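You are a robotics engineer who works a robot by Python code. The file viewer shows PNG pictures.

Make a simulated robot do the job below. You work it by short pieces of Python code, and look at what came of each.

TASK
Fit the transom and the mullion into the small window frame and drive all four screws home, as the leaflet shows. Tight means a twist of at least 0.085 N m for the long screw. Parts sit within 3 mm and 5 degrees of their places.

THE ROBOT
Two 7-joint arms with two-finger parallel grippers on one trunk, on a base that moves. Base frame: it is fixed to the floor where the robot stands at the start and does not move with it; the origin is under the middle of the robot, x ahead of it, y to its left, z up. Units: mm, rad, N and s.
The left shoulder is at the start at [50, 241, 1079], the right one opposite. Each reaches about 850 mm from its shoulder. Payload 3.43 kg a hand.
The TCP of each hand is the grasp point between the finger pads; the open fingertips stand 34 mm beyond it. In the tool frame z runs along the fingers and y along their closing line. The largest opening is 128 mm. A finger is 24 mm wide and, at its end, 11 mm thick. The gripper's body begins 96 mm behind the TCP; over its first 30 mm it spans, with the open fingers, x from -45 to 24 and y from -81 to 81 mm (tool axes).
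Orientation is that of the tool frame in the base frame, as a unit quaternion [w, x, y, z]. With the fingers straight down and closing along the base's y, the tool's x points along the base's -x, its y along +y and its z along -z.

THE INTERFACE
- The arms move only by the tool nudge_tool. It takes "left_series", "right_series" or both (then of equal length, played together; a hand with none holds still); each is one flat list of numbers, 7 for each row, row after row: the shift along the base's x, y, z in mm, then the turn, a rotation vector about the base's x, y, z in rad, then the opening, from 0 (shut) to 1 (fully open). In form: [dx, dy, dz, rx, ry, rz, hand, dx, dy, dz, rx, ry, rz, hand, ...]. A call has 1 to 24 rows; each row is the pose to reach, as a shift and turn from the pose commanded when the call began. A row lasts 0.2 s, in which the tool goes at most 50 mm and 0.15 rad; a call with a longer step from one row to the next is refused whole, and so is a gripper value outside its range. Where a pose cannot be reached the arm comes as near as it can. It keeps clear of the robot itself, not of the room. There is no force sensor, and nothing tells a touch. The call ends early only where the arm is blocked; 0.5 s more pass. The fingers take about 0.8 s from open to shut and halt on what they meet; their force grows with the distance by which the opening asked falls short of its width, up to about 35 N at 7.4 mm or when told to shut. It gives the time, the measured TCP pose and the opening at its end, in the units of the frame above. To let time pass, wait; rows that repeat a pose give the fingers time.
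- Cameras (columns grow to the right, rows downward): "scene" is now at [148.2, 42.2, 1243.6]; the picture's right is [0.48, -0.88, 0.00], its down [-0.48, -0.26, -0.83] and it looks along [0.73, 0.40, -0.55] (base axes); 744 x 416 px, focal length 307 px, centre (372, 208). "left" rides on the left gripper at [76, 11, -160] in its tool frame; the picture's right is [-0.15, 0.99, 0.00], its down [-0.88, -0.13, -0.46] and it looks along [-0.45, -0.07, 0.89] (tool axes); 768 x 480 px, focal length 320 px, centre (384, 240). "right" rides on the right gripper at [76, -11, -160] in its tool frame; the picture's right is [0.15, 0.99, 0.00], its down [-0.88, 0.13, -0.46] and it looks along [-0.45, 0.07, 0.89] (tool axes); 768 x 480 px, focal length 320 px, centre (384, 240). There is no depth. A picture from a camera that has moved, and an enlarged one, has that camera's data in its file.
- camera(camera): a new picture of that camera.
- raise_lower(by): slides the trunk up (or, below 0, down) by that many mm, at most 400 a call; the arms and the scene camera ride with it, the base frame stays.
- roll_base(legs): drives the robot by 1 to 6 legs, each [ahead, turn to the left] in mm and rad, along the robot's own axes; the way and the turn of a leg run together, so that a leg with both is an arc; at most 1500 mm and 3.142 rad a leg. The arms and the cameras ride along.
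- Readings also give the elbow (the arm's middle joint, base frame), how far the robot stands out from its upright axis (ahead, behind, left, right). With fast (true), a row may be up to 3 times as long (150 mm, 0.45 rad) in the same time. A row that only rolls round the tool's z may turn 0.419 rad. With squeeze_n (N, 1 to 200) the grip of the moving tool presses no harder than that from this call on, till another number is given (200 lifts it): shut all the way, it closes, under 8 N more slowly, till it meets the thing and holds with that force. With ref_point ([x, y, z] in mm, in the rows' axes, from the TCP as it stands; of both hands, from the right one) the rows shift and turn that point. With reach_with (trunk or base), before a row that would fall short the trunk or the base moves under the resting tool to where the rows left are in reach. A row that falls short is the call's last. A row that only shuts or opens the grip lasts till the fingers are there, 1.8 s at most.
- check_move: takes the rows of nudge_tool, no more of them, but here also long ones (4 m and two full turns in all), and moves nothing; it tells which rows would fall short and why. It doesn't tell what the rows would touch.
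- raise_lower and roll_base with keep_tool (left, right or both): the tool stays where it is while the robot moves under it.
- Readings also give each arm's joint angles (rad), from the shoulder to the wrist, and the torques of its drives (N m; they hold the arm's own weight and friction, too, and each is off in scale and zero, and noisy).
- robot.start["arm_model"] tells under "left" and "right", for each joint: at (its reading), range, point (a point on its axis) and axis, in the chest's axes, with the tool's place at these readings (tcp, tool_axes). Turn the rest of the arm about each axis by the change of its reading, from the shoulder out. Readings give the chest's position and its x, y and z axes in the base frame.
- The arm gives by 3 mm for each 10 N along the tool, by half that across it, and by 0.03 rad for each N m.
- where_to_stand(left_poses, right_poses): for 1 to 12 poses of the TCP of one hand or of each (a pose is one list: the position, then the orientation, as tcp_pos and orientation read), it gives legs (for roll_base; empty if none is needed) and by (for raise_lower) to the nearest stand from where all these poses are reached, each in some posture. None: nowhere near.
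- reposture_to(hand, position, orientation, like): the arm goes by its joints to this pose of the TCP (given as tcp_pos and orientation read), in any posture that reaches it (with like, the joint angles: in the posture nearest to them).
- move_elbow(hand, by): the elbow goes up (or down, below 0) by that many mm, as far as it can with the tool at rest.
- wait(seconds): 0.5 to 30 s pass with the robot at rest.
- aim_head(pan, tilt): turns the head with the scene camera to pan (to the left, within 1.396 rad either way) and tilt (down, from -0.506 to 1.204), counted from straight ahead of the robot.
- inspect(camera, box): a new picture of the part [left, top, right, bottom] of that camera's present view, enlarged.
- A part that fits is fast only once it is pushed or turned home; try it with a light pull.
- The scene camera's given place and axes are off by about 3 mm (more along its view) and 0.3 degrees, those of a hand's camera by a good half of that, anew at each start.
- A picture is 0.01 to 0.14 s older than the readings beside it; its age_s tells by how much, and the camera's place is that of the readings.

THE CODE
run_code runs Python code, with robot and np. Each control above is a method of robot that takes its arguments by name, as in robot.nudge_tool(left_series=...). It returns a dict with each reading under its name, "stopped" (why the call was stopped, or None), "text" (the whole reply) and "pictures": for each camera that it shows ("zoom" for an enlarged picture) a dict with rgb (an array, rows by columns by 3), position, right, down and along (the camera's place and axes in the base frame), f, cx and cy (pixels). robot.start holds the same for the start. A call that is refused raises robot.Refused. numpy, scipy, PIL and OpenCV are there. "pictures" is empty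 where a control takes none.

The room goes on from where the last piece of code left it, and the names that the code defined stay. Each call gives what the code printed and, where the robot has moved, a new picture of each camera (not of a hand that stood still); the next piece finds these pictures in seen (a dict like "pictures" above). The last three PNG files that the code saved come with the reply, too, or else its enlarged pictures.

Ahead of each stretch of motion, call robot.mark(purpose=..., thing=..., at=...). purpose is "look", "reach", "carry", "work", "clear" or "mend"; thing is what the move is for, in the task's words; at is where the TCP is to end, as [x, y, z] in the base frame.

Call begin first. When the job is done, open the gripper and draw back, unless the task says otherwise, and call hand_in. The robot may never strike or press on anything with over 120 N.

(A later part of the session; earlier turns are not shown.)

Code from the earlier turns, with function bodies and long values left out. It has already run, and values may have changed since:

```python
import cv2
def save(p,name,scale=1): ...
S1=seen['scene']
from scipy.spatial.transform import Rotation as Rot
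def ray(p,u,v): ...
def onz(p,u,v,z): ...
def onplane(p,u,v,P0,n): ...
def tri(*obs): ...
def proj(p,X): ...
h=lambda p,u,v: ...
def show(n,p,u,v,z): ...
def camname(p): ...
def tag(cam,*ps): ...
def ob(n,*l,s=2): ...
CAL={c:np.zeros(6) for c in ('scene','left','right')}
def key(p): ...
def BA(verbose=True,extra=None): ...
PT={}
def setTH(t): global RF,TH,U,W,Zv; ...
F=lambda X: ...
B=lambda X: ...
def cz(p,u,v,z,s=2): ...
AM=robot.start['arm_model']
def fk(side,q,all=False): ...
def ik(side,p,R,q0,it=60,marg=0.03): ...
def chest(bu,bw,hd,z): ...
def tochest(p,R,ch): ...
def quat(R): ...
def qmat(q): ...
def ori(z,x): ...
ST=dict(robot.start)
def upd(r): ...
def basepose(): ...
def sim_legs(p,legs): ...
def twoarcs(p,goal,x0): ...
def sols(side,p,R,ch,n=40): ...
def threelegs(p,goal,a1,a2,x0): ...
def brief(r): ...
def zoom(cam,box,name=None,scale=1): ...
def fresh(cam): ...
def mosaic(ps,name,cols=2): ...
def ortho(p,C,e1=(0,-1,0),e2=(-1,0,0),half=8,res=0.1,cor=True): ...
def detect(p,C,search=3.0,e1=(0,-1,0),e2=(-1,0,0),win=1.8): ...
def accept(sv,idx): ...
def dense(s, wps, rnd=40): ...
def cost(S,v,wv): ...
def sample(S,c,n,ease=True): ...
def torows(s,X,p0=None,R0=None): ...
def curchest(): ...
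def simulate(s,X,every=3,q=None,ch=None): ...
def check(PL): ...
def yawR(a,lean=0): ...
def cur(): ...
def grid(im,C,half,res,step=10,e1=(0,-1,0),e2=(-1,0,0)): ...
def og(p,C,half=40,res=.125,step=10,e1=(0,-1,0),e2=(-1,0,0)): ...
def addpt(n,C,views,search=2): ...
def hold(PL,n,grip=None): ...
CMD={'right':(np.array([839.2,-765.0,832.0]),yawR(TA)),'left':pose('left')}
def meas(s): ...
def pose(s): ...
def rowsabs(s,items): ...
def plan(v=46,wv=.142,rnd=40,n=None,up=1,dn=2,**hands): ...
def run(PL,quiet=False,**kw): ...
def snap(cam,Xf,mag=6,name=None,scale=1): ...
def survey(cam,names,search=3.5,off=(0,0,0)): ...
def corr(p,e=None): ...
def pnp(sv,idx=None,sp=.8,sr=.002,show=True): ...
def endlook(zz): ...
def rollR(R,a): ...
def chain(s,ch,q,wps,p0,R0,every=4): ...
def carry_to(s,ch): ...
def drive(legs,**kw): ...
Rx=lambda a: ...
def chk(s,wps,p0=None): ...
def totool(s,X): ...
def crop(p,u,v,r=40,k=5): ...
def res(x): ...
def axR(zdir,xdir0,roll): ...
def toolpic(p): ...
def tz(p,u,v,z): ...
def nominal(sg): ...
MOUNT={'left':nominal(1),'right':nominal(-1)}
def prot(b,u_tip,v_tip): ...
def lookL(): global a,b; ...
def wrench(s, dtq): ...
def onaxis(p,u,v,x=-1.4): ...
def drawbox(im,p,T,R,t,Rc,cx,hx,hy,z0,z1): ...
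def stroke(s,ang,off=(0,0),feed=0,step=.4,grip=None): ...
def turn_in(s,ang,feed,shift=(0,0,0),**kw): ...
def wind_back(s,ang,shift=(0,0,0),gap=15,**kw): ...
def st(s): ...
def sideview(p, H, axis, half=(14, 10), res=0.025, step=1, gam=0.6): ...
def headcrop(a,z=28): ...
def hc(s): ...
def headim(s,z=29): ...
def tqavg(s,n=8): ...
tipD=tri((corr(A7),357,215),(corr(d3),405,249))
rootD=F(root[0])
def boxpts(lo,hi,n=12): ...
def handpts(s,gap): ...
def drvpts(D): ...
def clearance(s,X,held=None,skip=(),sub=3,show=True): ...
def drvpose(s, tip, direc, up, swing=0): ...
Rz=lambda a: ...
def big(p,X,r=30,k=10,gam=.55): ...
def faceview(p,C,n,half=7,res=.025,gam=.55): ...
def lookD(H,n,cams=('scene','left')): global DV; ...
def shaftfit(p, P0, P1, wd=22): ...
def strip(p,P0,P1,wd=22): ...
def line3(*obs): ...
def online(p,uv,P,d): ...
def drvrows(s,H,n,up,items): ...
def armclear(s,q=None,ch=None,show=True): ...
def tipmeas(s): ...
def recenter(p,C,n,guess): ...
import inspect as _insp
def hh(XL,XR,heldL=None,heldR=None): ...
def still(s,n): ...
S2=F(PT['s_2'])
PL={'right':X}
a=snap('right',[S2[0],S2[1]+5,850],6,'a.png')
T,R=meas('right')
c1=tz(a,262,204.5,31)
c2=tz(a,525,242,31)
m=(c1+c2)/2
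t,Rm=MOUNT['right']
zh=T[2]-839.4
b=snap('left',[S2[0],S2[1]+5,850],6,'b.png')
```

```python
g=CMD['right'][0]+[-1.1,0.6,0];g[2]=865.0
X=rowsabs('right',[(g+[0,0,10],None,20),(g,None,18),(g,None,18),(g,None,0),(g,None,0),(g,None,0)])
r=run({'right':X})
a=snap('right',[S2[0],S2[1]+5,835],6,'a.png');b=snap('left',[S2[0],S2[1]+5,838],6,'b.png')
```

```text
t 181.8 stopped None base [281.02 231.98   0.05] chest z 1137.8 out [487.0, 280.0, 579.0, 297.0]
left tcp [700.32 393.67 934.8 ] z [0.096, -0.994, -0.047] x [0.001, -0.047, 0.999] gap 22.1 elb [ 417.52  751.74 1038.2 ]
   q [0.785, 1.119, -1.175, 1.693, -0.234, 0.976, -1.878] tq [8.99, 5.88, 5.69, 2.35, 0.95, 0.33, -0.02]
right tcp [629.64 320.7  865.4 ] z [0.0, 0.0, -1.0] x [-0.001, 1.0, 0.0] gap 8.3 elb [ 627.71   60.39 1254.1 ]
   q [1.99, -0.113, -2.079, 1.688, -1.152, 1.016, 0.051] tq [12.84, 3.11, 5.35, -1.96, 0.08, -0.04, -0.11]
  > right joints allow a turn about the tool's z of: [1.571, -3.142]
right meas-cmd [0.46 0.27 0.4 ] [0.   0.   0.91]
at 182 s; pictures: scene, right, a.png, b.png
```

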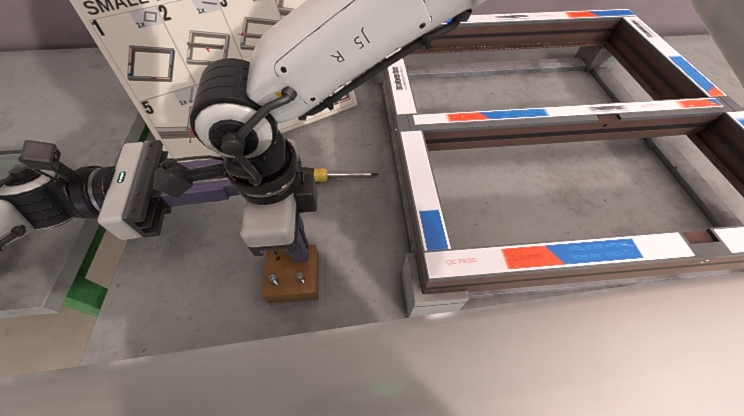

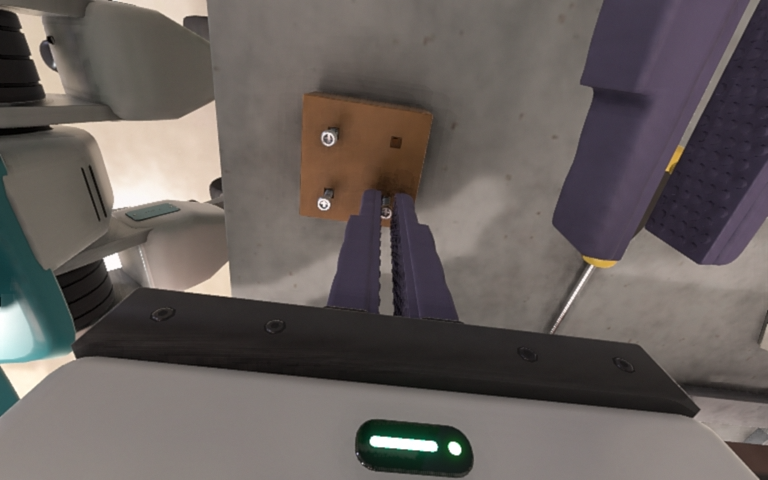

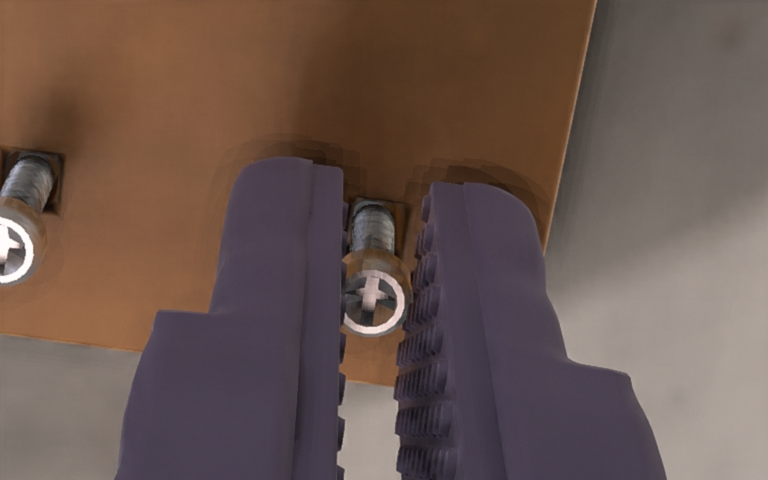

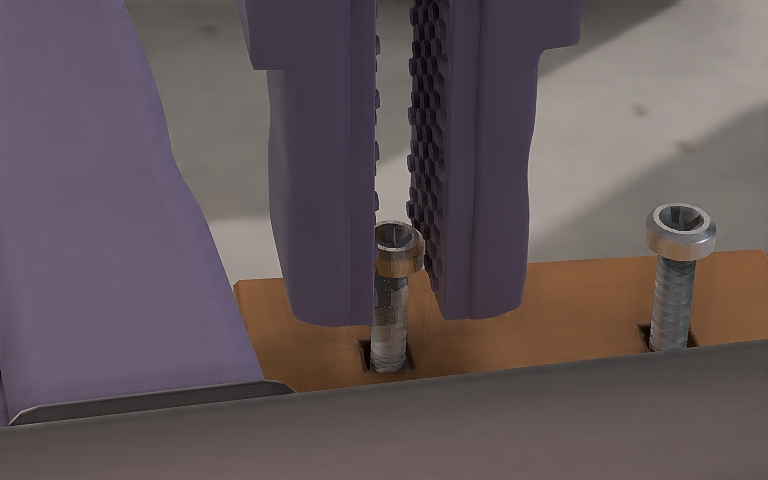

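```python
robot.mark(purpose='carry',thing='screw for the right side',at=B([818.8,-506,896]).tolist())
g=CMD['right'][0]
X=rowsabs('right',[(g+[0,0,d],None,0) for d in(8,22,40,58,70)])
r=run({'right':X})
T,R=meas('right')
a=snap('right',T+[0,0,-50],6,'a.png');b=snap('left',T+[0,0,-55],4.5,'b.png');c=snap('scene',T+[0,0,-55],6,'c.png')
```

```text
t 183.2 stopped None base [281.02 231.98   0.05] chest z 1137.8 out [487.0, 280.0, 579.0, 295.0]
left tcp [700.32 393.67 934.8 ] z [0.1, -0.994, -0.047] x [0.001, -0.047, 0.999] gap 22.1 elb [ 417.52  751.74 1038.2 ]
   q [0.785, 1.119, -1.175, 1.693, -0.234, 0.976, -1.878] tq [9.12, 6.12, 5.62, 2.34, 0.95, 0.28, 0.01]
right tcp [628.67 321.29 936.  ] z [0.0, 0.0, -1.0] x [0.002, 1.0, 0.0] gap 8.3 elb [ 610.66   42.96 1285.3 ]
   q [2.091, -0.054, -1.955, 1.684, -1.051, 1.155, 0.003] tq [12.32, 3.31, 5.61, -2.64, 0.13, 0.07, -0.17]
  > right joints allow a turn about the tool's z of: [1.92, -3.142]
right meas-cmd [-0.51  0.87  1.  ] [ 0.    0.   -1.89]
at 183 s; pictures: scene, right, a.png, b.png, c.png
```

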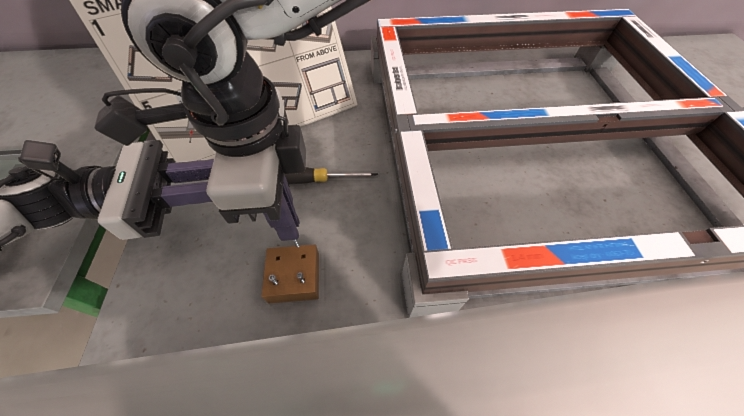

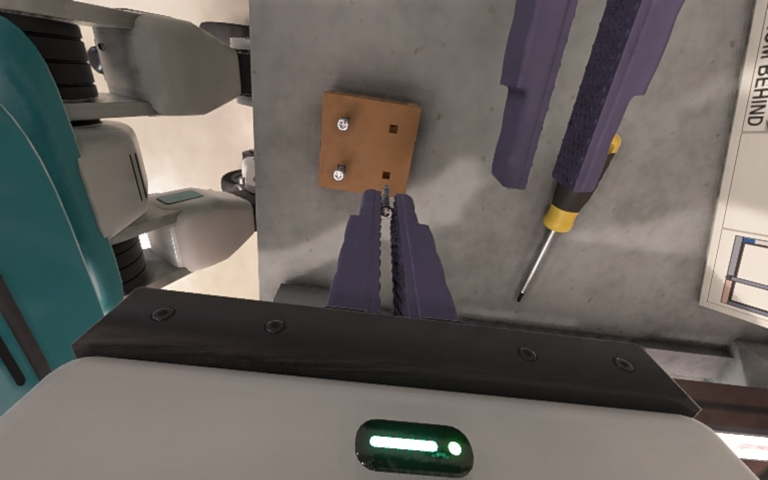

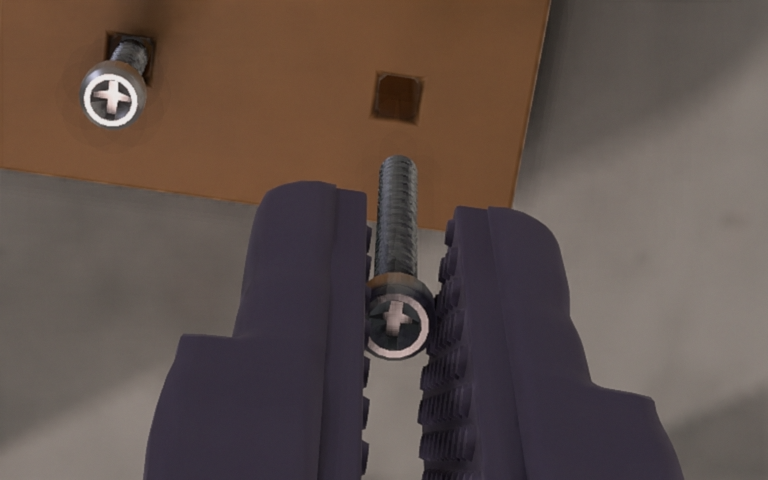

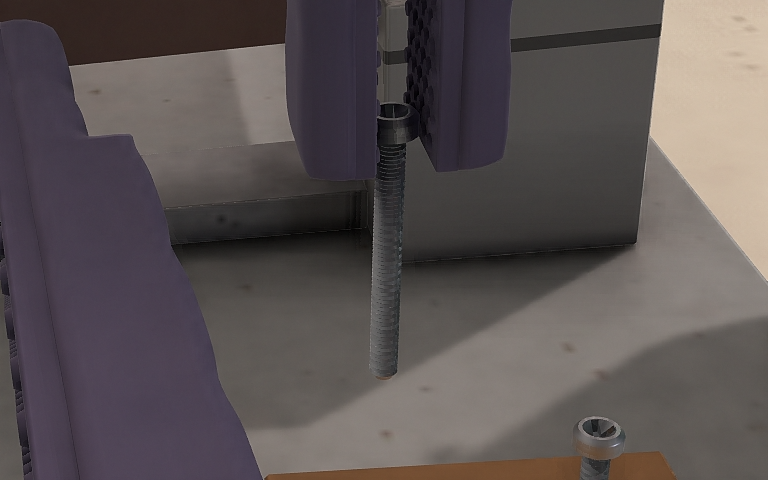

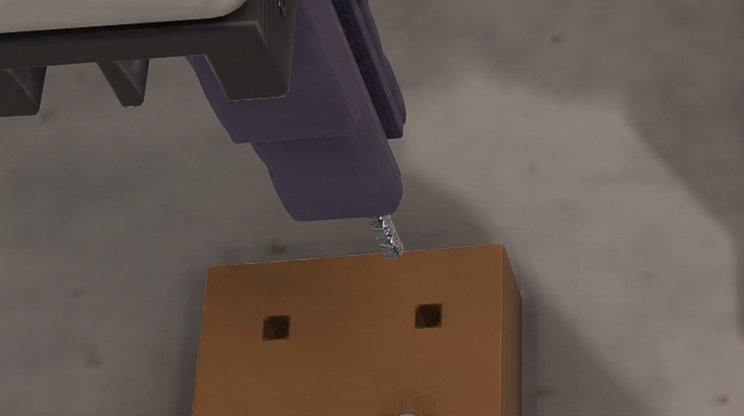

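```python
print('head',tz(a,396.5,326,25.5),'tip',tz(a,398.5,172,78.5))
SCR={'right':{'head':tz(a,396.5,326,25.5),'tip':tz(a,398.5,172,78.5)}}
d1=snap('right',[813,245,795],4.5,'a.png');d2=snap('scene',[813,235,795],6,'b.png');d3=snap('right',[811,340,802],6,'c.png')
for p in(d1,d2,d3): print([proj(corr(p),B(x)).round(1).tolist() for x in([814.6,181,788],[812,281,796],[810.4,346,802],[809.6,378,804])])
```

```text
head [-0.17  0.16 25.5 ] tip [-0.39  0.75 78.5 ]
[[289.8, 429.6], [437.1, 109.1], [563.1, -158.4], [633.6, -315.2]]
[[534.3, 206.7], [234.7, 217.4], [32.3, 222.8], [-68.8, 227.5]]
[[33.1, 988.6], [230.1, 559.9], [398.6, 202.2], [493.0, -7.5]]
at 183 s; pictures: a.png, b.png, c.png
```

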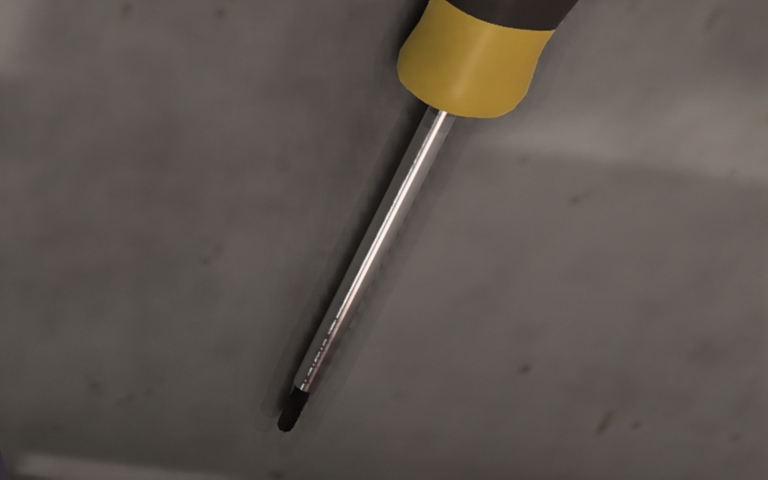

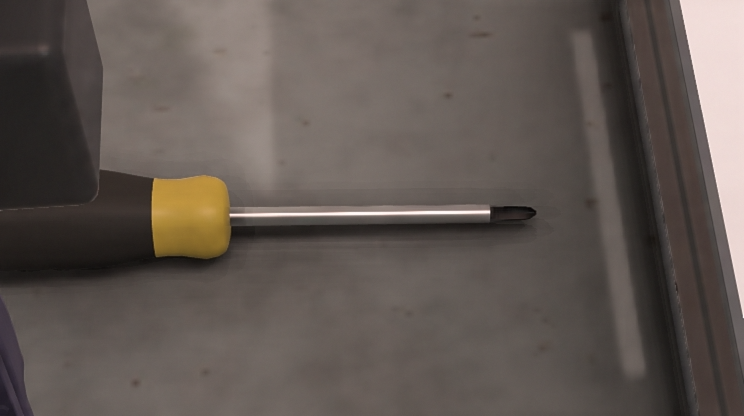

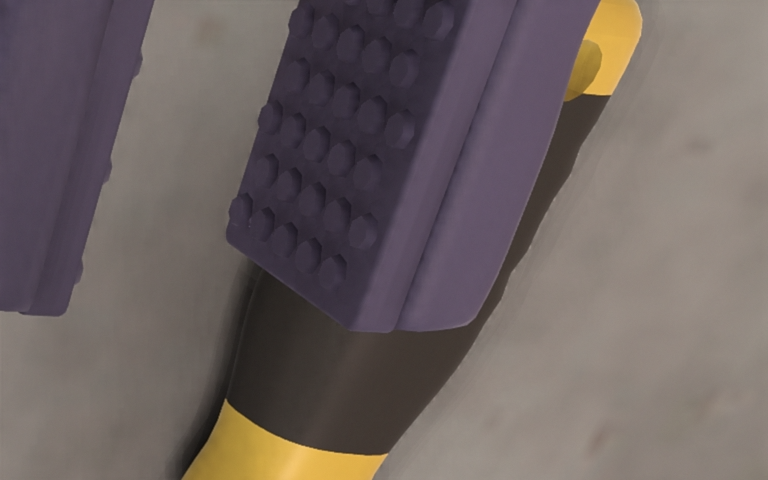

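```python
tipD=F(tri((corr(d1),285,431),(corr(d2),537,213))) if True else None
print('tip',tipD)
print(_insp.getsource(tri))
rootD=F(onz(corr(d2),230,217.5,795.6));print(rootD,F(onz(corr(d2),537,213,787.8)),F(onz(corr(d1),285,431,787.8)),F(onz(corr(d1),446,113,795.3)))
```

```text
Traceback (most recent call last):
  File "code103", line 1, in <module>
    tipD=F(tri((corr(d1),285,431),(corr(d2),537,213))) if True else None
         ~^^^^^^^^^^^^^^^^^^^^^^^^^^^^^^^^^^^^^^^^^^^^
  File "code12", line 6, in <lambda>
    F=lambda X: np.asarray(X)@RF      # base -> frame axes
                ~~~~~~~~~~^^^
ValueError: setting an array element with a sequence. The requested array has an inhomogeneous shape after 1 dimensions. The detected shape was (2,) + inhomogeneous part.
at 183 s; pictures: none, as the robot has not moved
```

```python
o=tri((corr(d1),285,431),(corr(d2),537,213));print(F(o[0]),o[1])
rootD=F(onz(corr(d2),230,217.5,795.6));print(rootD,F(onz(corr(d2),537,213,787.8)),F(onz(corr(d1),285,431,787.8)),F(onz(corr(d1),446,113,795.3)))
```

```text
[813.38 180.08 787.01] [0.64 0.64]
[812.42 282.59 795.6 ] [811.94 180.36 787.8 ] [813.61 180.21 787.8 ] [814.88 280.07 795.3 ]
at 183 s; pictures: none, as the robot has not moved
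```

```python
RH=ori([0,1,0],[0,0,1]);RLd=ori([0,-0.0,-1],[0,-1,0])
GD=np.array([813.3,297.0,818.5])
pL,RL=CMD['left']
Rmid=Rot.from_rotvec(Rot.from_matrix(RLd@RL.T).as_rotvec()*.45).as_matrix()@RL
PL=plan(left=[((765,400,930),Rmid,35),((813.3,300,890),RLd,50),(GD+[0,0,25],RLd,50)],right=[((770,0,1010),RH,0)],v=40,wv=.11,rnd=35)
print(len(PL['left']));hh(PL['left'],PL['right'])
clearance('left',PL['left']);clearance('right',PL['right'],held=(np.array([[0,0,z] for z in(30,50,79.)]),2.5))
qL=simulate('left',PL['left']);qR=simulate('right',PL['right']);check(PL)
```

```text
17
hand-hand (48.9, 0)
left clearance {}
right clearance {('held', 'block'): (14.3, 0)}
2 [725. 397. 933.] [ 1.02  1.11 -1.28  1.69 -0.52  0.94 -1.57] 0.0 elb [ 440.  751. 1062.]
5 [754. 399. 931.] [ 1.29  1.02 -1.41  1.66 -0.85  1.01 -1.23] 0.0 elb [ 478.  738. 1091.]
8 [776. 377. 921.] [ 1.49  0.83 -1.54  1.61 -1.14  1.1  -0.93] 0.0 elb [ 530.  702. 1120.]
11 [794. 340. 906.] [ 1.62  0.55 -1.67  1.49 -1.32  1.24 -0.71] 0.0 elb [ 585.  635. 1149.]
14 [812. 302. 881.] [ 1.66  0.21 -1.79  1.23 -1.41  1.4  -0.63] 0.0 elb [ 622.  536. 1160.]
16 [813. 297. 844.] [ 1.6   0.16 -1.82  1.18 -1.45  1.35 -0.63] 0.0 elb [ 625.  523. 1142.]
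2 [652. 269. 947.] [ 2.08  0.31 -1.98  1.94 -1.15  0.95 -0.08] 0.0 elb [ 613.  -71. 1278.]
5 [679. 207. 962.] [ 1.98  0.75 -1.97  2.06 -1.14  0.81 -0.4 ] 0.0 elb [ 575. -193. 1226.]
8 [706. 145. 976.] [ 1.77  1.09 -1.84  2.   -0.86  0.81 -0.93] 0.0 elb [ 515. -264. 1165.]
11 [734.  83. 991.] [ 1.53  1.24 -1.7   1.78 -0.43  0.96 -1.47] 0.0 elb [ 478. -286. 1131.]
14 [ 761.   21. 1005.] [ 1.35  1.22 -1.63  1.47 -0.07  1.24 -1.82] 0.0 elb [ 480. -284. 1110.]
16 [ 770.    0. 1010.] [ 1.3   1.19 -1.61  1.35  0.03  1.36 -1.88] 0.0 elb [ 487. -279. 1101.]
every row is in reach
at 183 s; pictures: scene
```

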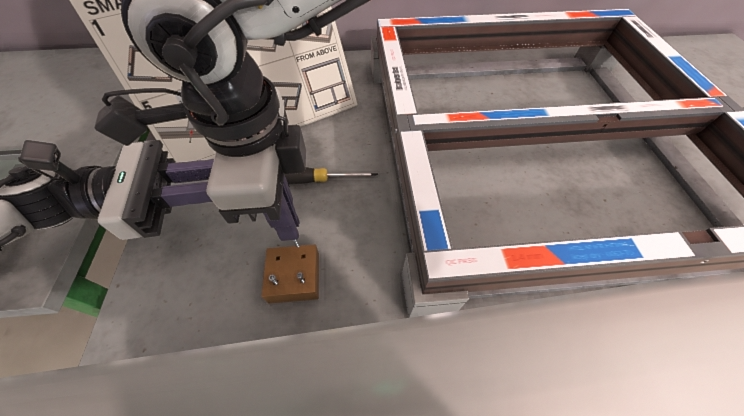

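```python
robot.mark(purpose='reach',thing='screwdriver',at=B(GD).tolist())
r=run(PL)
a=snap('left',[813,290,800],3,'a.png');b=snap('scene',[813,310,810],5,'b.png');c=snap('right',meas('right')[0]+[0,50,0],6,'c.png')
print(tz(c,*proj(toolpic(c),SCR['right']['tip']),78.5),proj(toolpic(c),SCR['right']['tip']),proj(toolpic(c),SCR['right']['head']))
```

```text
t 187.0 stopped None base [281.11 230.5    0.05] chest z 1135.8 out [600.0, 280.0, 343.0, 579.0]
left tcp [812.66 296.86 843.9 ] z [0.0, 0.0, -1.0] x [0.001, -1.0, 0.0] gap 50.4 elb [ 624.84  525.58 1141.  ]
   q [1.609, 0.168, -1.829, 1.187, -1.438, 1.353, -0.623] tq [15.07, 1.07, 5.14, -0.6, -0.04, -0.1, 0.04]
right tcp [ 769.53    0.52 1012.1 ] z [0.002, 1.0, -0.003] x [-0.006, 0.003, 1.0] gap 8.3 elb [ 489.   -279.92 1101.6 ]
   q [1.323, 1.197, -1.625, 1.367, 0.033, 1.349, -1.88] tq [11.49, 2.72, 6.97, 0.41, 0.83, 0.27, -0.06]
  > left joints allow a turn about the tool's z of: [2.269, -3.665]
  > right joints allow a turn about the tool's z of: [5.061, -1.222]
left meas-cmd [-0.64 -0.14  0.4 ] [0.   0.   0.91]
right meas-cmd [-0.47  0.52  2.1 ] [-2.83 -5.66 -1.92]
[-0.39  0.75 78.5 ] [398.5 166. ] [396.5 320. ]
at 187 s; pictures: scene, right, left, a.png, b.png, c.png
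```

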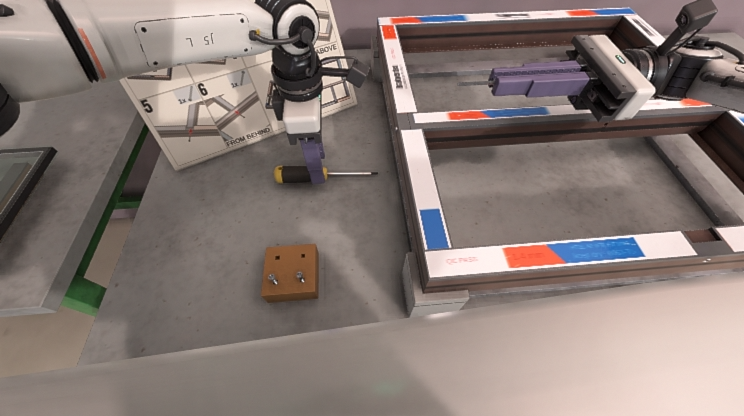

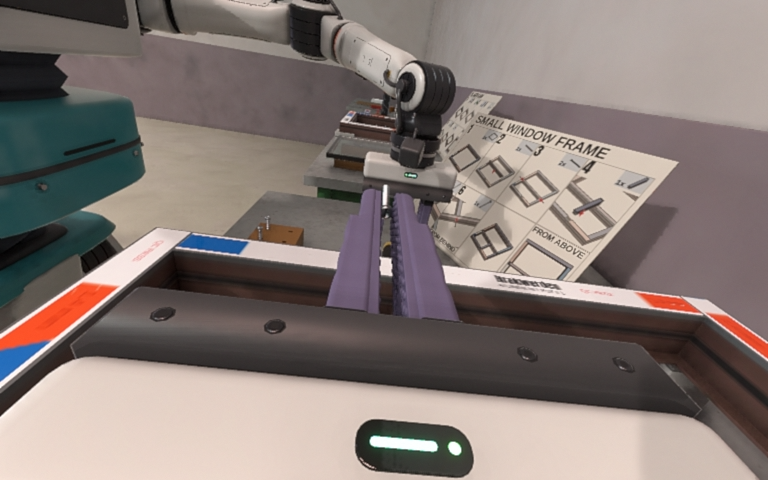

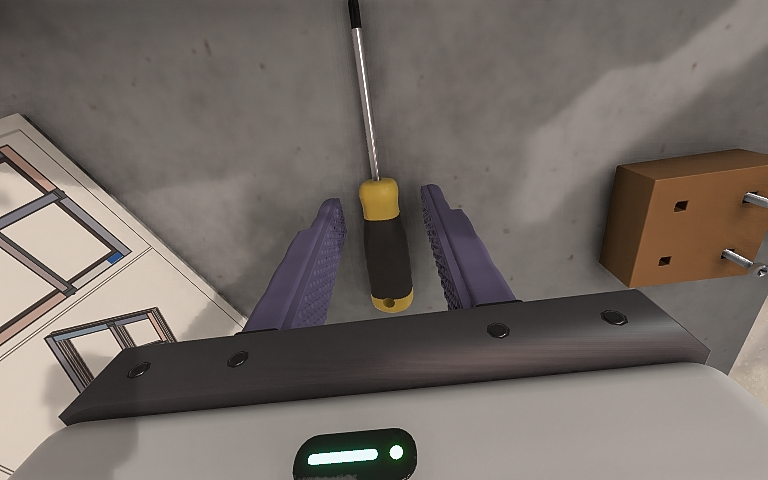

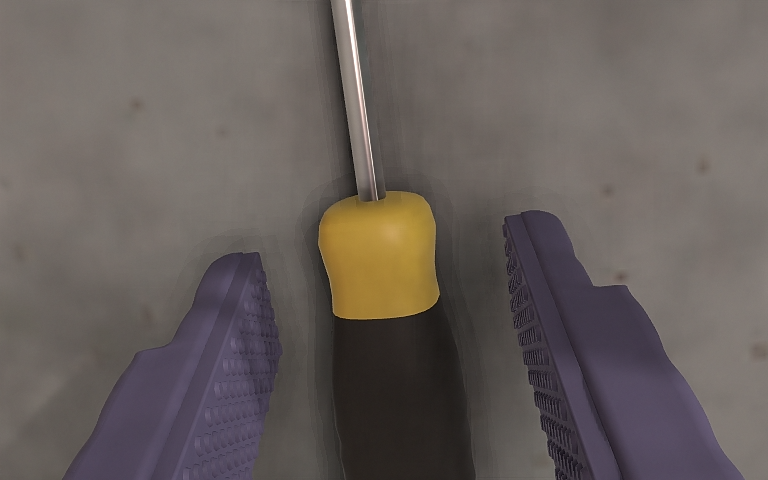

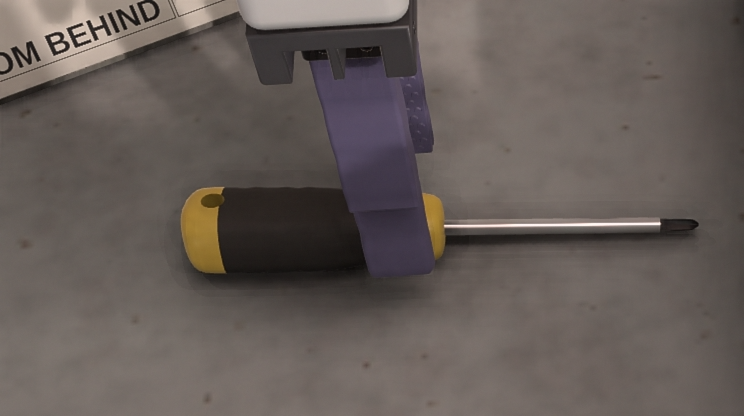

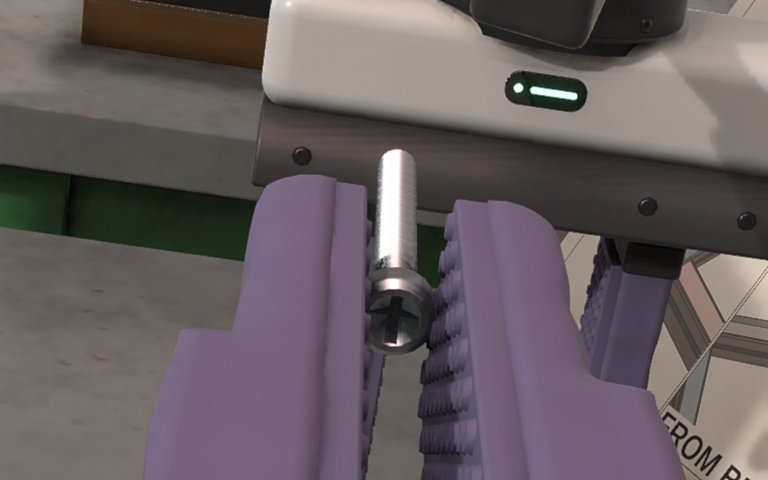

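```python
a=snap('left',[813,300,800],2.2)
im=ortho(a,np.array([813.3,310,798.5]),(0,-1,0),(-1,0,0),(80,30),.125)
im=np.clip(255*(im/255.)**.55,0,255).astype(np.uint8)
for w_ in range(230,391,10):
    x=int((310+80-w_)/.125);cv2.line(im,(x,0),(x,20),(0,255,0),1);cv2.putText(im,str(w_),(x-10,34),0,.4,(255,255,0),1)
for du in range(-25,26,5):
    y=int((30-du)/.125);cv2.line(im,(0,y),(14,y),(0,255,0),1);cv2.putText(im,str(du),(16,y+4),0,.4,(255,255,0),1)
save(im,'a.png')
```

```text
at 187 s; pictures: a.png
```

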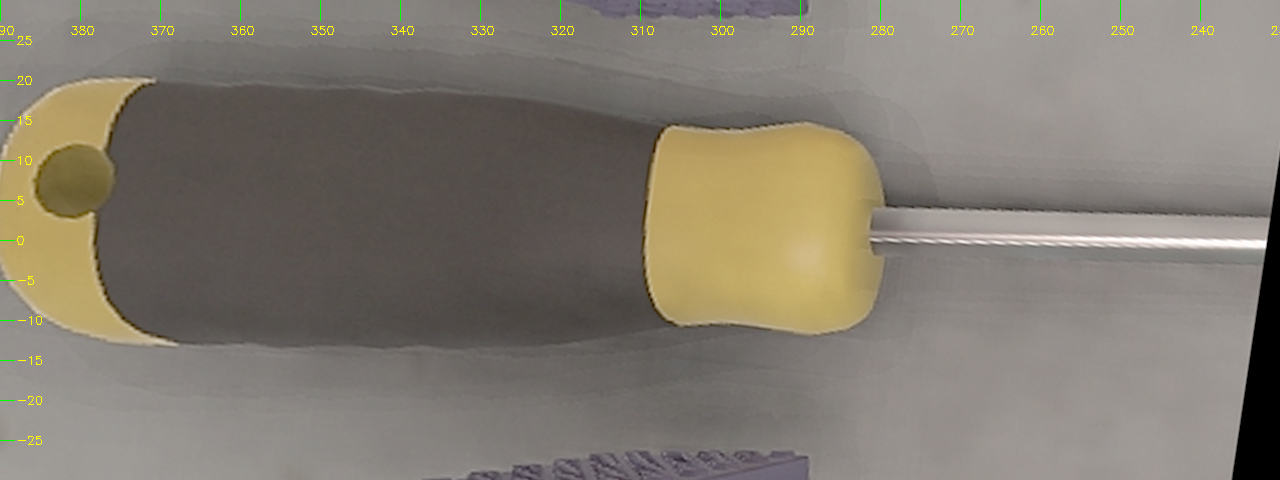

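```python
dD=np.array([-.025,-1,-.08]);dD/=np.linalg.norm(dD)
zt=np.array([0,0,-1.]);zt-=dD*(zt@dD);zt/=np.linalg.norm(zt);RLd=ori(zt,dD)
GD=np.array([814.8,300,797.0])-zt*21.5;print(GD)
Rm_=Rot.from_rotvec(Rot.from_matrix(RLd@CMD['left'][1].T).as_rotvec()*.7).as_matrix()@CMD['left'][1]
X=rowsabs('left',[(GD+[0,0,10],Rm_,44),(GD,RLd,40),(GD,RLd,40),(GD,RLd,0),(GD,RLd,0),(GD,RLd,0)])
r=run({'left':X})
a=snap('left',[813,290,800],3,'a.png');b=snap('scene',[813,290,800],5,'b.png')
```

```text
[814.76 298.29 818.43]
t 188.6 stopped None base [281.3  230.44   0.05] chest z 1135.8 out [601.0, 280.0, 324.0, 579.0]
left tcp [814.65 299.41 818.3 ] z [0.007, 0.082, -0.997] x [-0.023, -0.996, -0.082] gap 27.0 elb [ 629.32  502.31 1130.2 ]
   q [1.578, 0.103, -1.876, 1.124, -1.482, 1.363, -0.632] tq [15.34, 0.06, 4.94, -0.53, 0.16, 0.05, 0.0]
right tcp [ 769.56    0.62 1011.9 ] z [0.004, 1.0, -0.003] x [-0.004, 0.003, 1.0] gap 8.3 elb [ 489.   -279.92 1101.6 ]
   q [1.323, 1.197, -1.625, 1.367, 0.033, 1.349, -1.88] tq [11.22, 2.45, 6.88, 0.14, 0.88, 0.39, -0.14]
  > left joints allow a turn about the tool's z of: [2.269, -3.665]
left meas-cmd [-0.11  1.12 -0.13] [ 2.17 -5.06  1.68]
at 189 s; pictures: scene, right, left, a.png, b.png
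```

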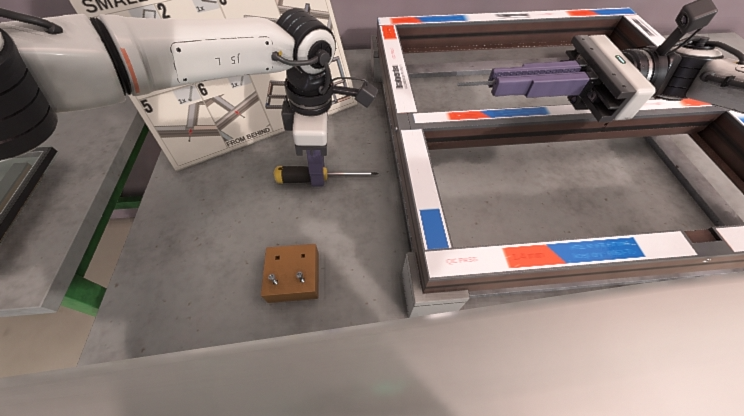

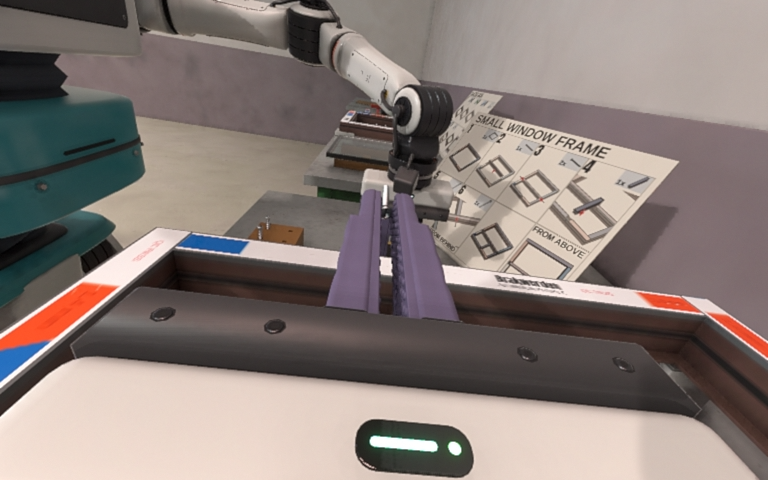

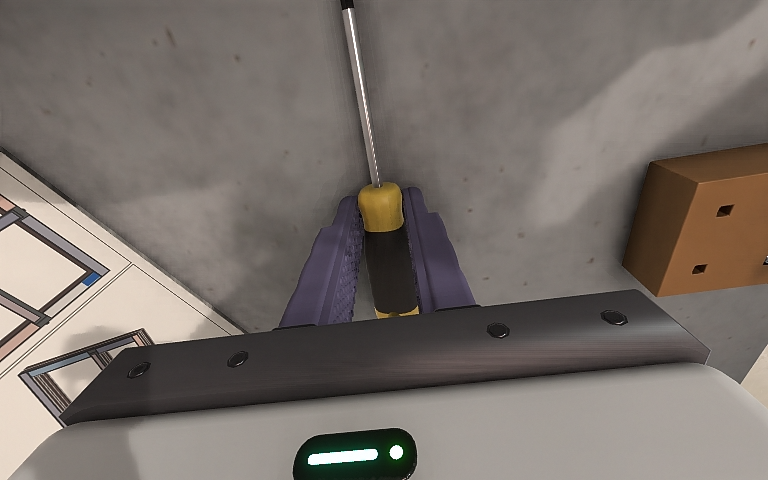

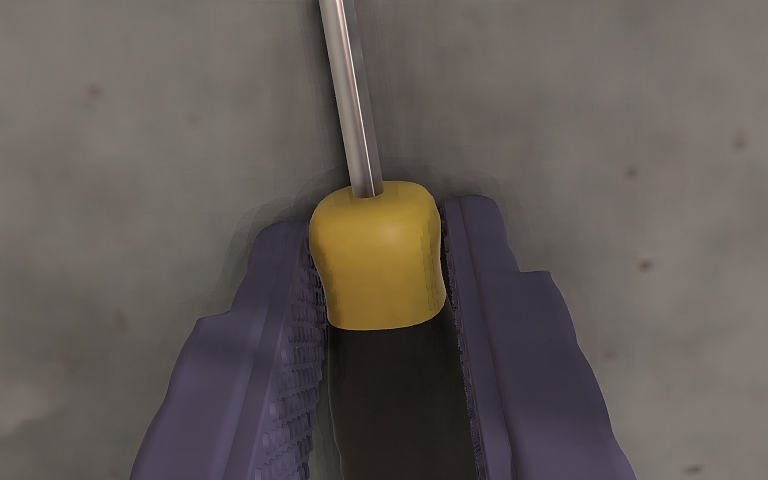

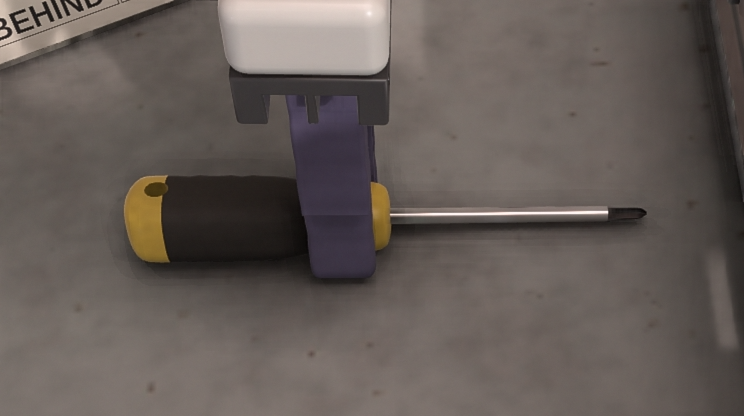

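```python
print(np.array(AM['right']['range']).round(2).tolist())
HR=np.array([818.8,-469.5,896.])
qR0=np.array(ST['right_joint angles']);qL0=np.array(ST['left_joint angles'])
def tryik(s,ch,q,poses,n=12):
    out=[];p0,R0=poses[0]
    for p,R in poses:
        for t in np.linspace(0,1,n)[1:]:
            Rt_=Rot.from_rotvec(Rot.from_matrix(R@R0.T).as_rotvec()*t).as_matrix()@R0
            q,e=ik(s,*tochest(B(np.array(p0)*(1-t)+np.array(p)*t),Rt_,ch),q)
        p0,R0=p,R
        out.append((q.round(2).tolist(),round(e,3),F(ch[0]+ch[1]@fk(s,q,True)[2][3]).round(0).tolist()))
    return out
for bw in(-420,-470,-520):
  for hd in (0,-.1):
    ch=chest(305,bw,hd,1136);print('base',bw,hd)
    for o in tryik('right',ch,qR0,[((790,bw-256,1010),RH),(HR+[0,-175,0],RH),(HR+[0,-150,0],RH),(HR+[0,-37,0],RH)])[1:]: print('  R',o)
    for o in tryik('left',ch,qL0,[((800,bw+50,1000),yawR(-np.pi/2)),((764,-622,900),yawR(0)),((764,-622,845),yawR(0)),((690,-219,950),yawR(0))])[2:]: print('  L',o)
```

```text
[[-1.15, 2.97], [-0.4, 2.57], [-2.57, 2.57], [0.03, 2.51], [-2.86, 2.86], [-2.01, 2.01], [-3.0, 3.0]]
base -420 0
  R ([1.13, 0.84, -1.65, 0.9, 0.05, 1.51, -2.07], np.float64(0.0), [555.0, -879.0, 1040.0])
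  R ([1.13, 0.84, -1.65, 0.98, 0.05, 1.43, -2.08], np.float64(0.0), [556.0, -878.0, 1040.0])
  R ([1.14, 0.73, -1.65, 1.18, 0.06, 1.12, -2.08], np.float64(0.0), [575.0, -854.0, 1032.0])
  L ([1.54, -0.37, -1.76, 0.86, -1.48, 1.37, 1.27], np.float64(0.133), [636.0, -309.0, 1123.0])
  L ([1.58, 0.89, -1.41, 2.09, -1.48, 1.72, 1.2], np.float64(0.0), [564.0, 51.0, 1141.0])
base -420 -0.1
  R ([1.15, 0.64, -1.64, 0.72, 0.01, 1.58, -2.03], np.float64(0.0), [550.0, -857.0, 1029.0])
  R ([1.16, 0.64, -1.64, 0.81, 0.01, 1.5, -2.03], np.float64(0.0), [550.0, -858.0, 1030.0])
  R ([1.15, 0.56, -1.64, 1.04, 0.01, 1.18, -2.04], np.float64(0.0), [564.0, -837.0, 1024.0])
  L ([1.44, -0.37, -1.57, 0.76, -1.69, 1.51, 1.23], np.float64(0.009), [644.0, -343.0, 1100.0])
  L ([1.58, 1.05, -1.4, 2.18, -1.46, 1.72, 1.24], np.float64(0.0), [576.0, 55.0, 1141.0])
base -470 0
  R ([1.13, 0.82, -1.65, 1.04, 0.05, 1.35, -2.08], np.float64(0.0), [558.0, -925.0, 1039.0])
  R ([1.13, 0.81, -1.65, 1.09, 0.06, 1.28, -2.08], np.float64(0.0), [562.0, -921.0, 1038.0])
  R ([1.13, 0.66, -1.64, 1.22, 0.07, 1.01, -2.09], np.float64(0.0), [588.0, -885.0, 1026.0])
  L ([1.64, -0.37, -1.94, 0.87, -1.26, 1.32, 1.19], np.float64(0.0), [637.0, -358.0, 1150.0])
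  L ([2.13, 1.0, -2.06, 2.1, -1.32, 1.42, 1.01], np.float64(0.0), [515.0, 22.0, 1226.0])
base -470 -0.1
  R ([1.16, 0.64, -1.64, 0.88, 0.01, 1.42, -2.03], np.float64(0.0), [551.0, -907.0, 1030.0])
  R ([1.15, 0.62, -1.64, 0.94, 0.01, 1.34, -2.03], np.float64(0.0), [553.0, -903.0, 1028.0])
  R ([1.15, 0.49, -1.64, 1.07, 0.02, 1.07, -2.04], np.float64(0.0), [574.0, -868.0, 1019.0])
  L ([1.68, -0.22, -1.95, 1.04, -1.27, 1.28, 1.3], np.float64(0.0), [667.0, -349.0, 1160.0])
  L ([2.2, 1.17, -2.11, 2.19, -1.35, 1.48, 1.05], np.float64(0.0), [523.0, 30.0, 1209.0])
base -520 0
  R ([1.13, 0.78, -1.65, 1.14, 0.06, 1.22, -2.08], np.float64(0.0), [566.0, -965.0, 1036.0])
  R ([1.13, 0.75, -1.64, 1.17, 0.06, 1.15, -2.08], np.float64(0.0), [572.0, -958.0, 1033.0])
  R ([1.13, 0.56, -1.64, 1.22, 0.07, 0.91, -2.09], np.float64(0.0), [601.0, -910.0, 1019.0])
  L ([1.69, -0.19, -1.94, 1.13, -1.29, 1.27, 1.25], np.float64(0.0), [655.0, -355.0, 1165.0])
  L ([2.16, 1.14, -2.09, 2.08, -1.35, 1.48, 0.86], np.float64(0.0), [481.0, -4.0, 1209.0])
base -520 -0.1
  R ([1.15, 0.6, -1.64, 0.99, 0.01, 1.28, -2.03], np.float64(0.0), [557.0, -948.0, 1027.0])
  R ([1.15, 0.58, -1.64, 1.02, 0.01, 1.21, -2.03], np.float64(0.0), [561.0, -941.0, 1025.0])
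  R ([1.14, 0.4, -1.63, 1.08, 0.02, 0.98, -2.04], np.float64(0.0), [586.0, -892.0, 1013.0])
  L ([1.71, -0.05, -1.96, 1.27, -1.31, 1.24, 1.34], np.float64(0.0), [681.0, -348.0, 1172.0])
  L ([2.23, 1.33, -2.12, 2.16, -1.39, 1.57, 0.89], np.float64(0.0), [486.0, 2.0, 1184.0])
at 189 s; pictures: none, as the robot has not moved
```

```python
cands=[k for k,v in globals().items() if isinstance(v,dict) and 'rgb' in v and 'f' in v and v['f']<400]
for k in cands:
    v=globals()[k];print(k,v['rgb'].shape,F(v['position']).round(0),F(v['along']).round(2))
```

```text
S1 (416, 744, 3) [ 136.  -75. 1242.] [ 0.64 -0.52 -0.56]
pl (480, 768, 3) [ 182.  206. 1369.] [ 0.41 -0.19 -0.89]
at 189 s; pictures: none, as the robot has not moved
```

```python
im=np.ascontiguousarray(np.asarray(S1['rgb']).copy());im=cv2.resize(im,None,fx=2,fy=2,interpolation=cv2.INTER_CUBIC)
for X,c in(([555,-930,1030],(255,0,0)),([555,-1000,1030],(255,128,0)),([555,-1000,782],(0,0,255)),([500,-947,782],(0,255,255))):
    u_,v_=proj(S1,B(X));cv2.circle(im,(int(u_*2),int(v_*2)),6,c,2)
save(im,'a.png')
```

```text
at 189 s; pictures: a.png
```

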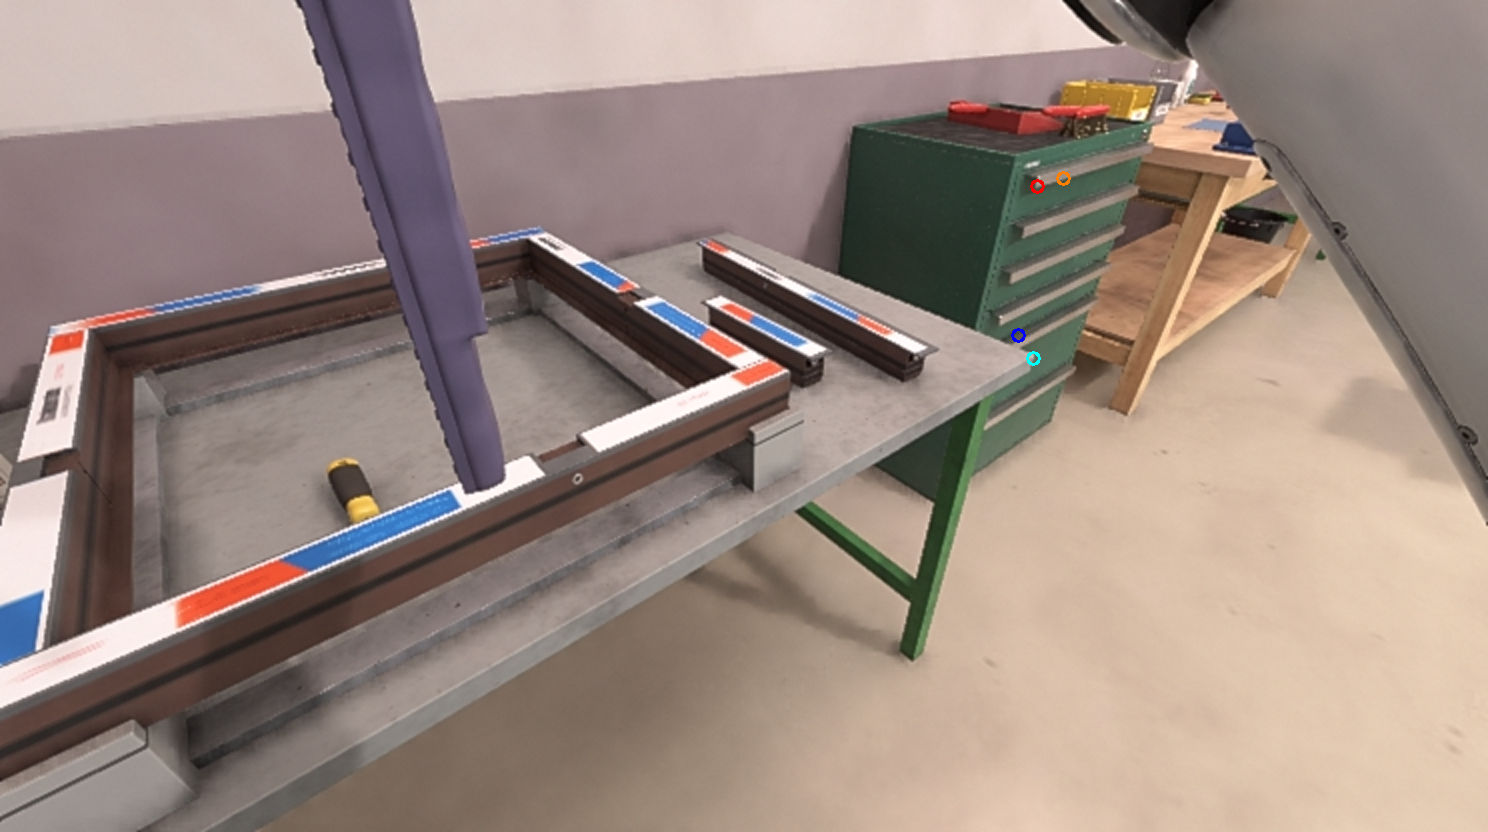

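```python
foot=F(onz(S1,940/2,503/2,0));print('foot',foot)
top=F(onplane(S1,1016/2,155/2,B(foot),U));print('top front-left',top, F(onplane(S1,1016/2,155/2,B(foot),W)))
print('top back-left',F(onz(S1,853/2,127/2,top[2])),'right foot',F(onz(S1,1053/2,420/2,0)))
```

```text
foot [  823.76 -1386.67     0.  ]
top front-left [  823.76 -1354.42   974.61] [  841.11 -1386.67   967.86]
top back-left [ 1258.54 -1339.61   974.61] right foot [  834.09 -2060.41     0.  ]
at 189 s; pictures: none, as the robot has not moved
```

```python
LC=np.array([745,400,1021.])
robot.mark(purpose='carry',thing='screwdriver',at=B(LC).tolist())
a0=a
g=CMD['left'][0]
r=run({'left':rowsabs('left',[(g+[0,0,d],None,0) for d in(6,18,36,56,70)])})
a=zoom('left',[256,100,512,260] if False else [256,0,512,330],'a.png');b=snap('scene',[813,290,870],4,'b.png')
```

```text
t 190.0 stopped None base [281.3  230.44   0.05] chest z 1135.8 out [602.0, 280.0, 328.0, 579.0]
left tcp [814.62 297.86 887.8 ] z [0.005, 0.078, -0.997] x [-0.023, -0.997, -0.078] gap 27.0 elb [ 626.43  507.41 1166.7 ]
   q [1.689, 0.122, -1.813, 1.157, -1.419, 1.475, -0.635] tq [15.98, 1.11, 5.31, -1.14, -0.02, 0.13, 0.02]
right tcp [ 769.56    0.62 1011.8 ] z [0.004, 1.0, -0.003] x [-0.004, 0.003, 1.0] gap 8.3 elb [ 489.   -279.92 1101.6 ]
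   q [1.323, 1.197, -1.625, 1.367, 0.033, 1.349, -1.878] tq [11.32, 2.58, 7.09, 0.39, 0.91, 0.38, -0.09]
  > left joints allow a turn about the tool's z of: [2.269, -3.665]
left meas-cmd [-0.14 -0.43 -0.63] [-1.8  -3.02  1.76]
at 190 s; pictures: scene, left, a.png, b.png
```

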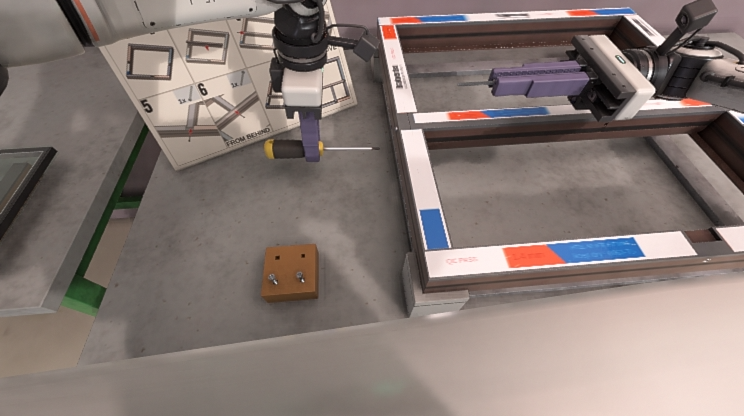

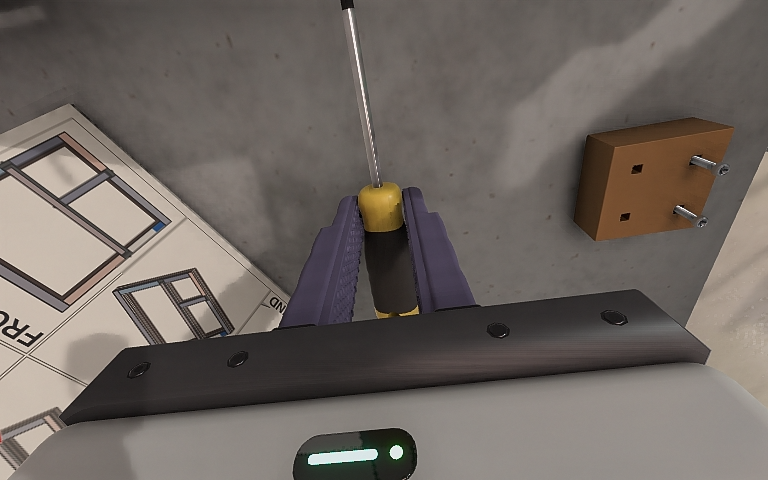

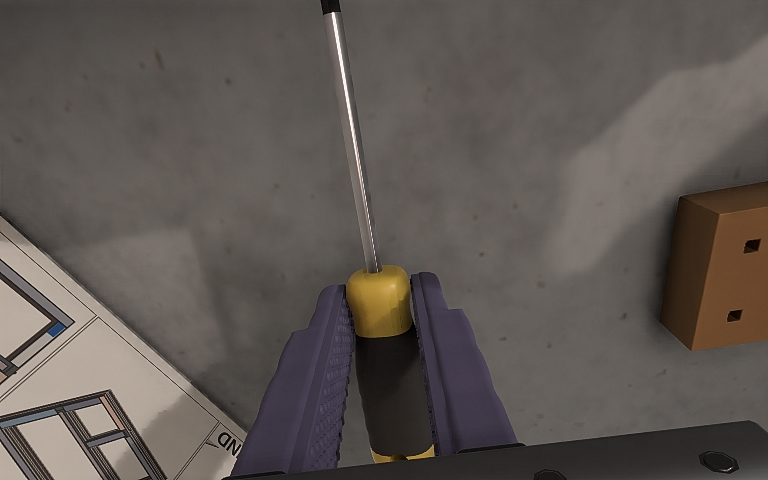

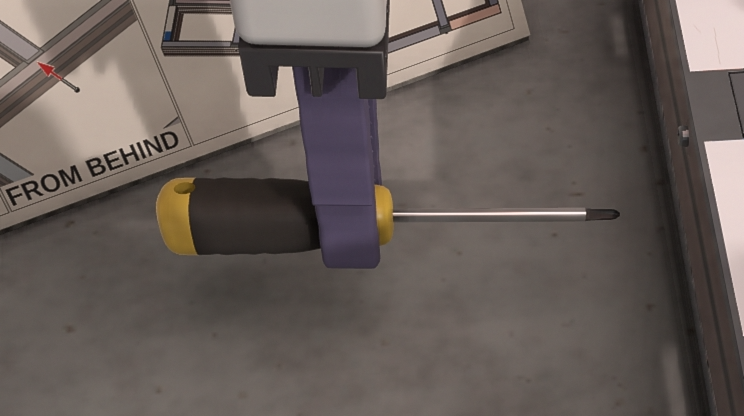

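```python
DRV={'left':{'tip':np.array([120.,0,21.5]),'dir':np.array([1.,0,0])}}
g=CMD['left'][0]
PL=plan(left=[((775,345,975),yawR(0),0),(LC,yawR(np.pi/2+.05),0)],v=40,wv=.145,rnd=30)
print(len(PL['left']));clearance('left',PL['left'],held=drvpts(DRV['left']));hh(PL['left'],still('right',len(PL['left'])));simulate('left',PL['left'],every=5);check(PL)
goal=np.array([305,-495,0.]);bp=np.array(basepose())
legs=threelegs(bp,goal,-110,130,[-1.4,700,1.4]);print(legs);print(sim_legs(bp,legs)[::max(1,len(sim_legs(bp,legs))//14)].round(2))
```

```text
24
left clearance {}
hand-hand (156.8, 0)
4 [799. 317. 923.] [ 1.77  0.23 -1.8   1.28 -1.35  1.5   0.02] 0.0 elb [ 617.  540. 1191.]
9 [781. 338. 962.] [ 1.87  0.34 -1.81  1.42 -1.27  1.49  0.74] 0.0 elb [ 601.  574. 1219.]
14 [766. 361. 989.] [ 1.97  0.42 -1.85  1.52 -1.2   1.48  1.45] 0.0 elb [ 582.  598. 1243.]
19 [ 753.  385. 1009.] [ 2.07  0.49 -1.92  1.59 -1.13  1.48  2.13] 0.0 elb [ 562.  617. 1265.]
23 [ 745.  400. 1021.] [ 2.14  0.53 -1.97  1.62 -1.09  1.47  2.54] 0.0 elb [ 549.  627. 1278.]
every row is in reach
[[-110.0, -1.6060093912984788], [710.5306860646126, 0.0], [130.0, 1.5537660321688673]]
[[ 275.8   230.37   -0.03]
 [ 254.28  234.48   -0.35]
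 [ 235.16  245.18   -0.67]
 [ 220.39  261.36   -0.99]
 [ 211.48  281.38   -1.31]
 [ 209.83  262.17   -1.55]
 [ 212.25  120.08   -1.55]
 [ 214.67  -22.     -1.55]
 [ 217.09 -164.09   -1.55]
 [ 219.51 -306.17   -1.55]
 [ 221.69 -419.23   -1.48]
 [ 228.1  -444.32   -1.17]
 [ 241.87 -466.26   -0.85]
 [ 261.7  -482.93   -0.54]
 [ 285.67 -492.74   -0.23]]
at 190 s; pictures: scene
```

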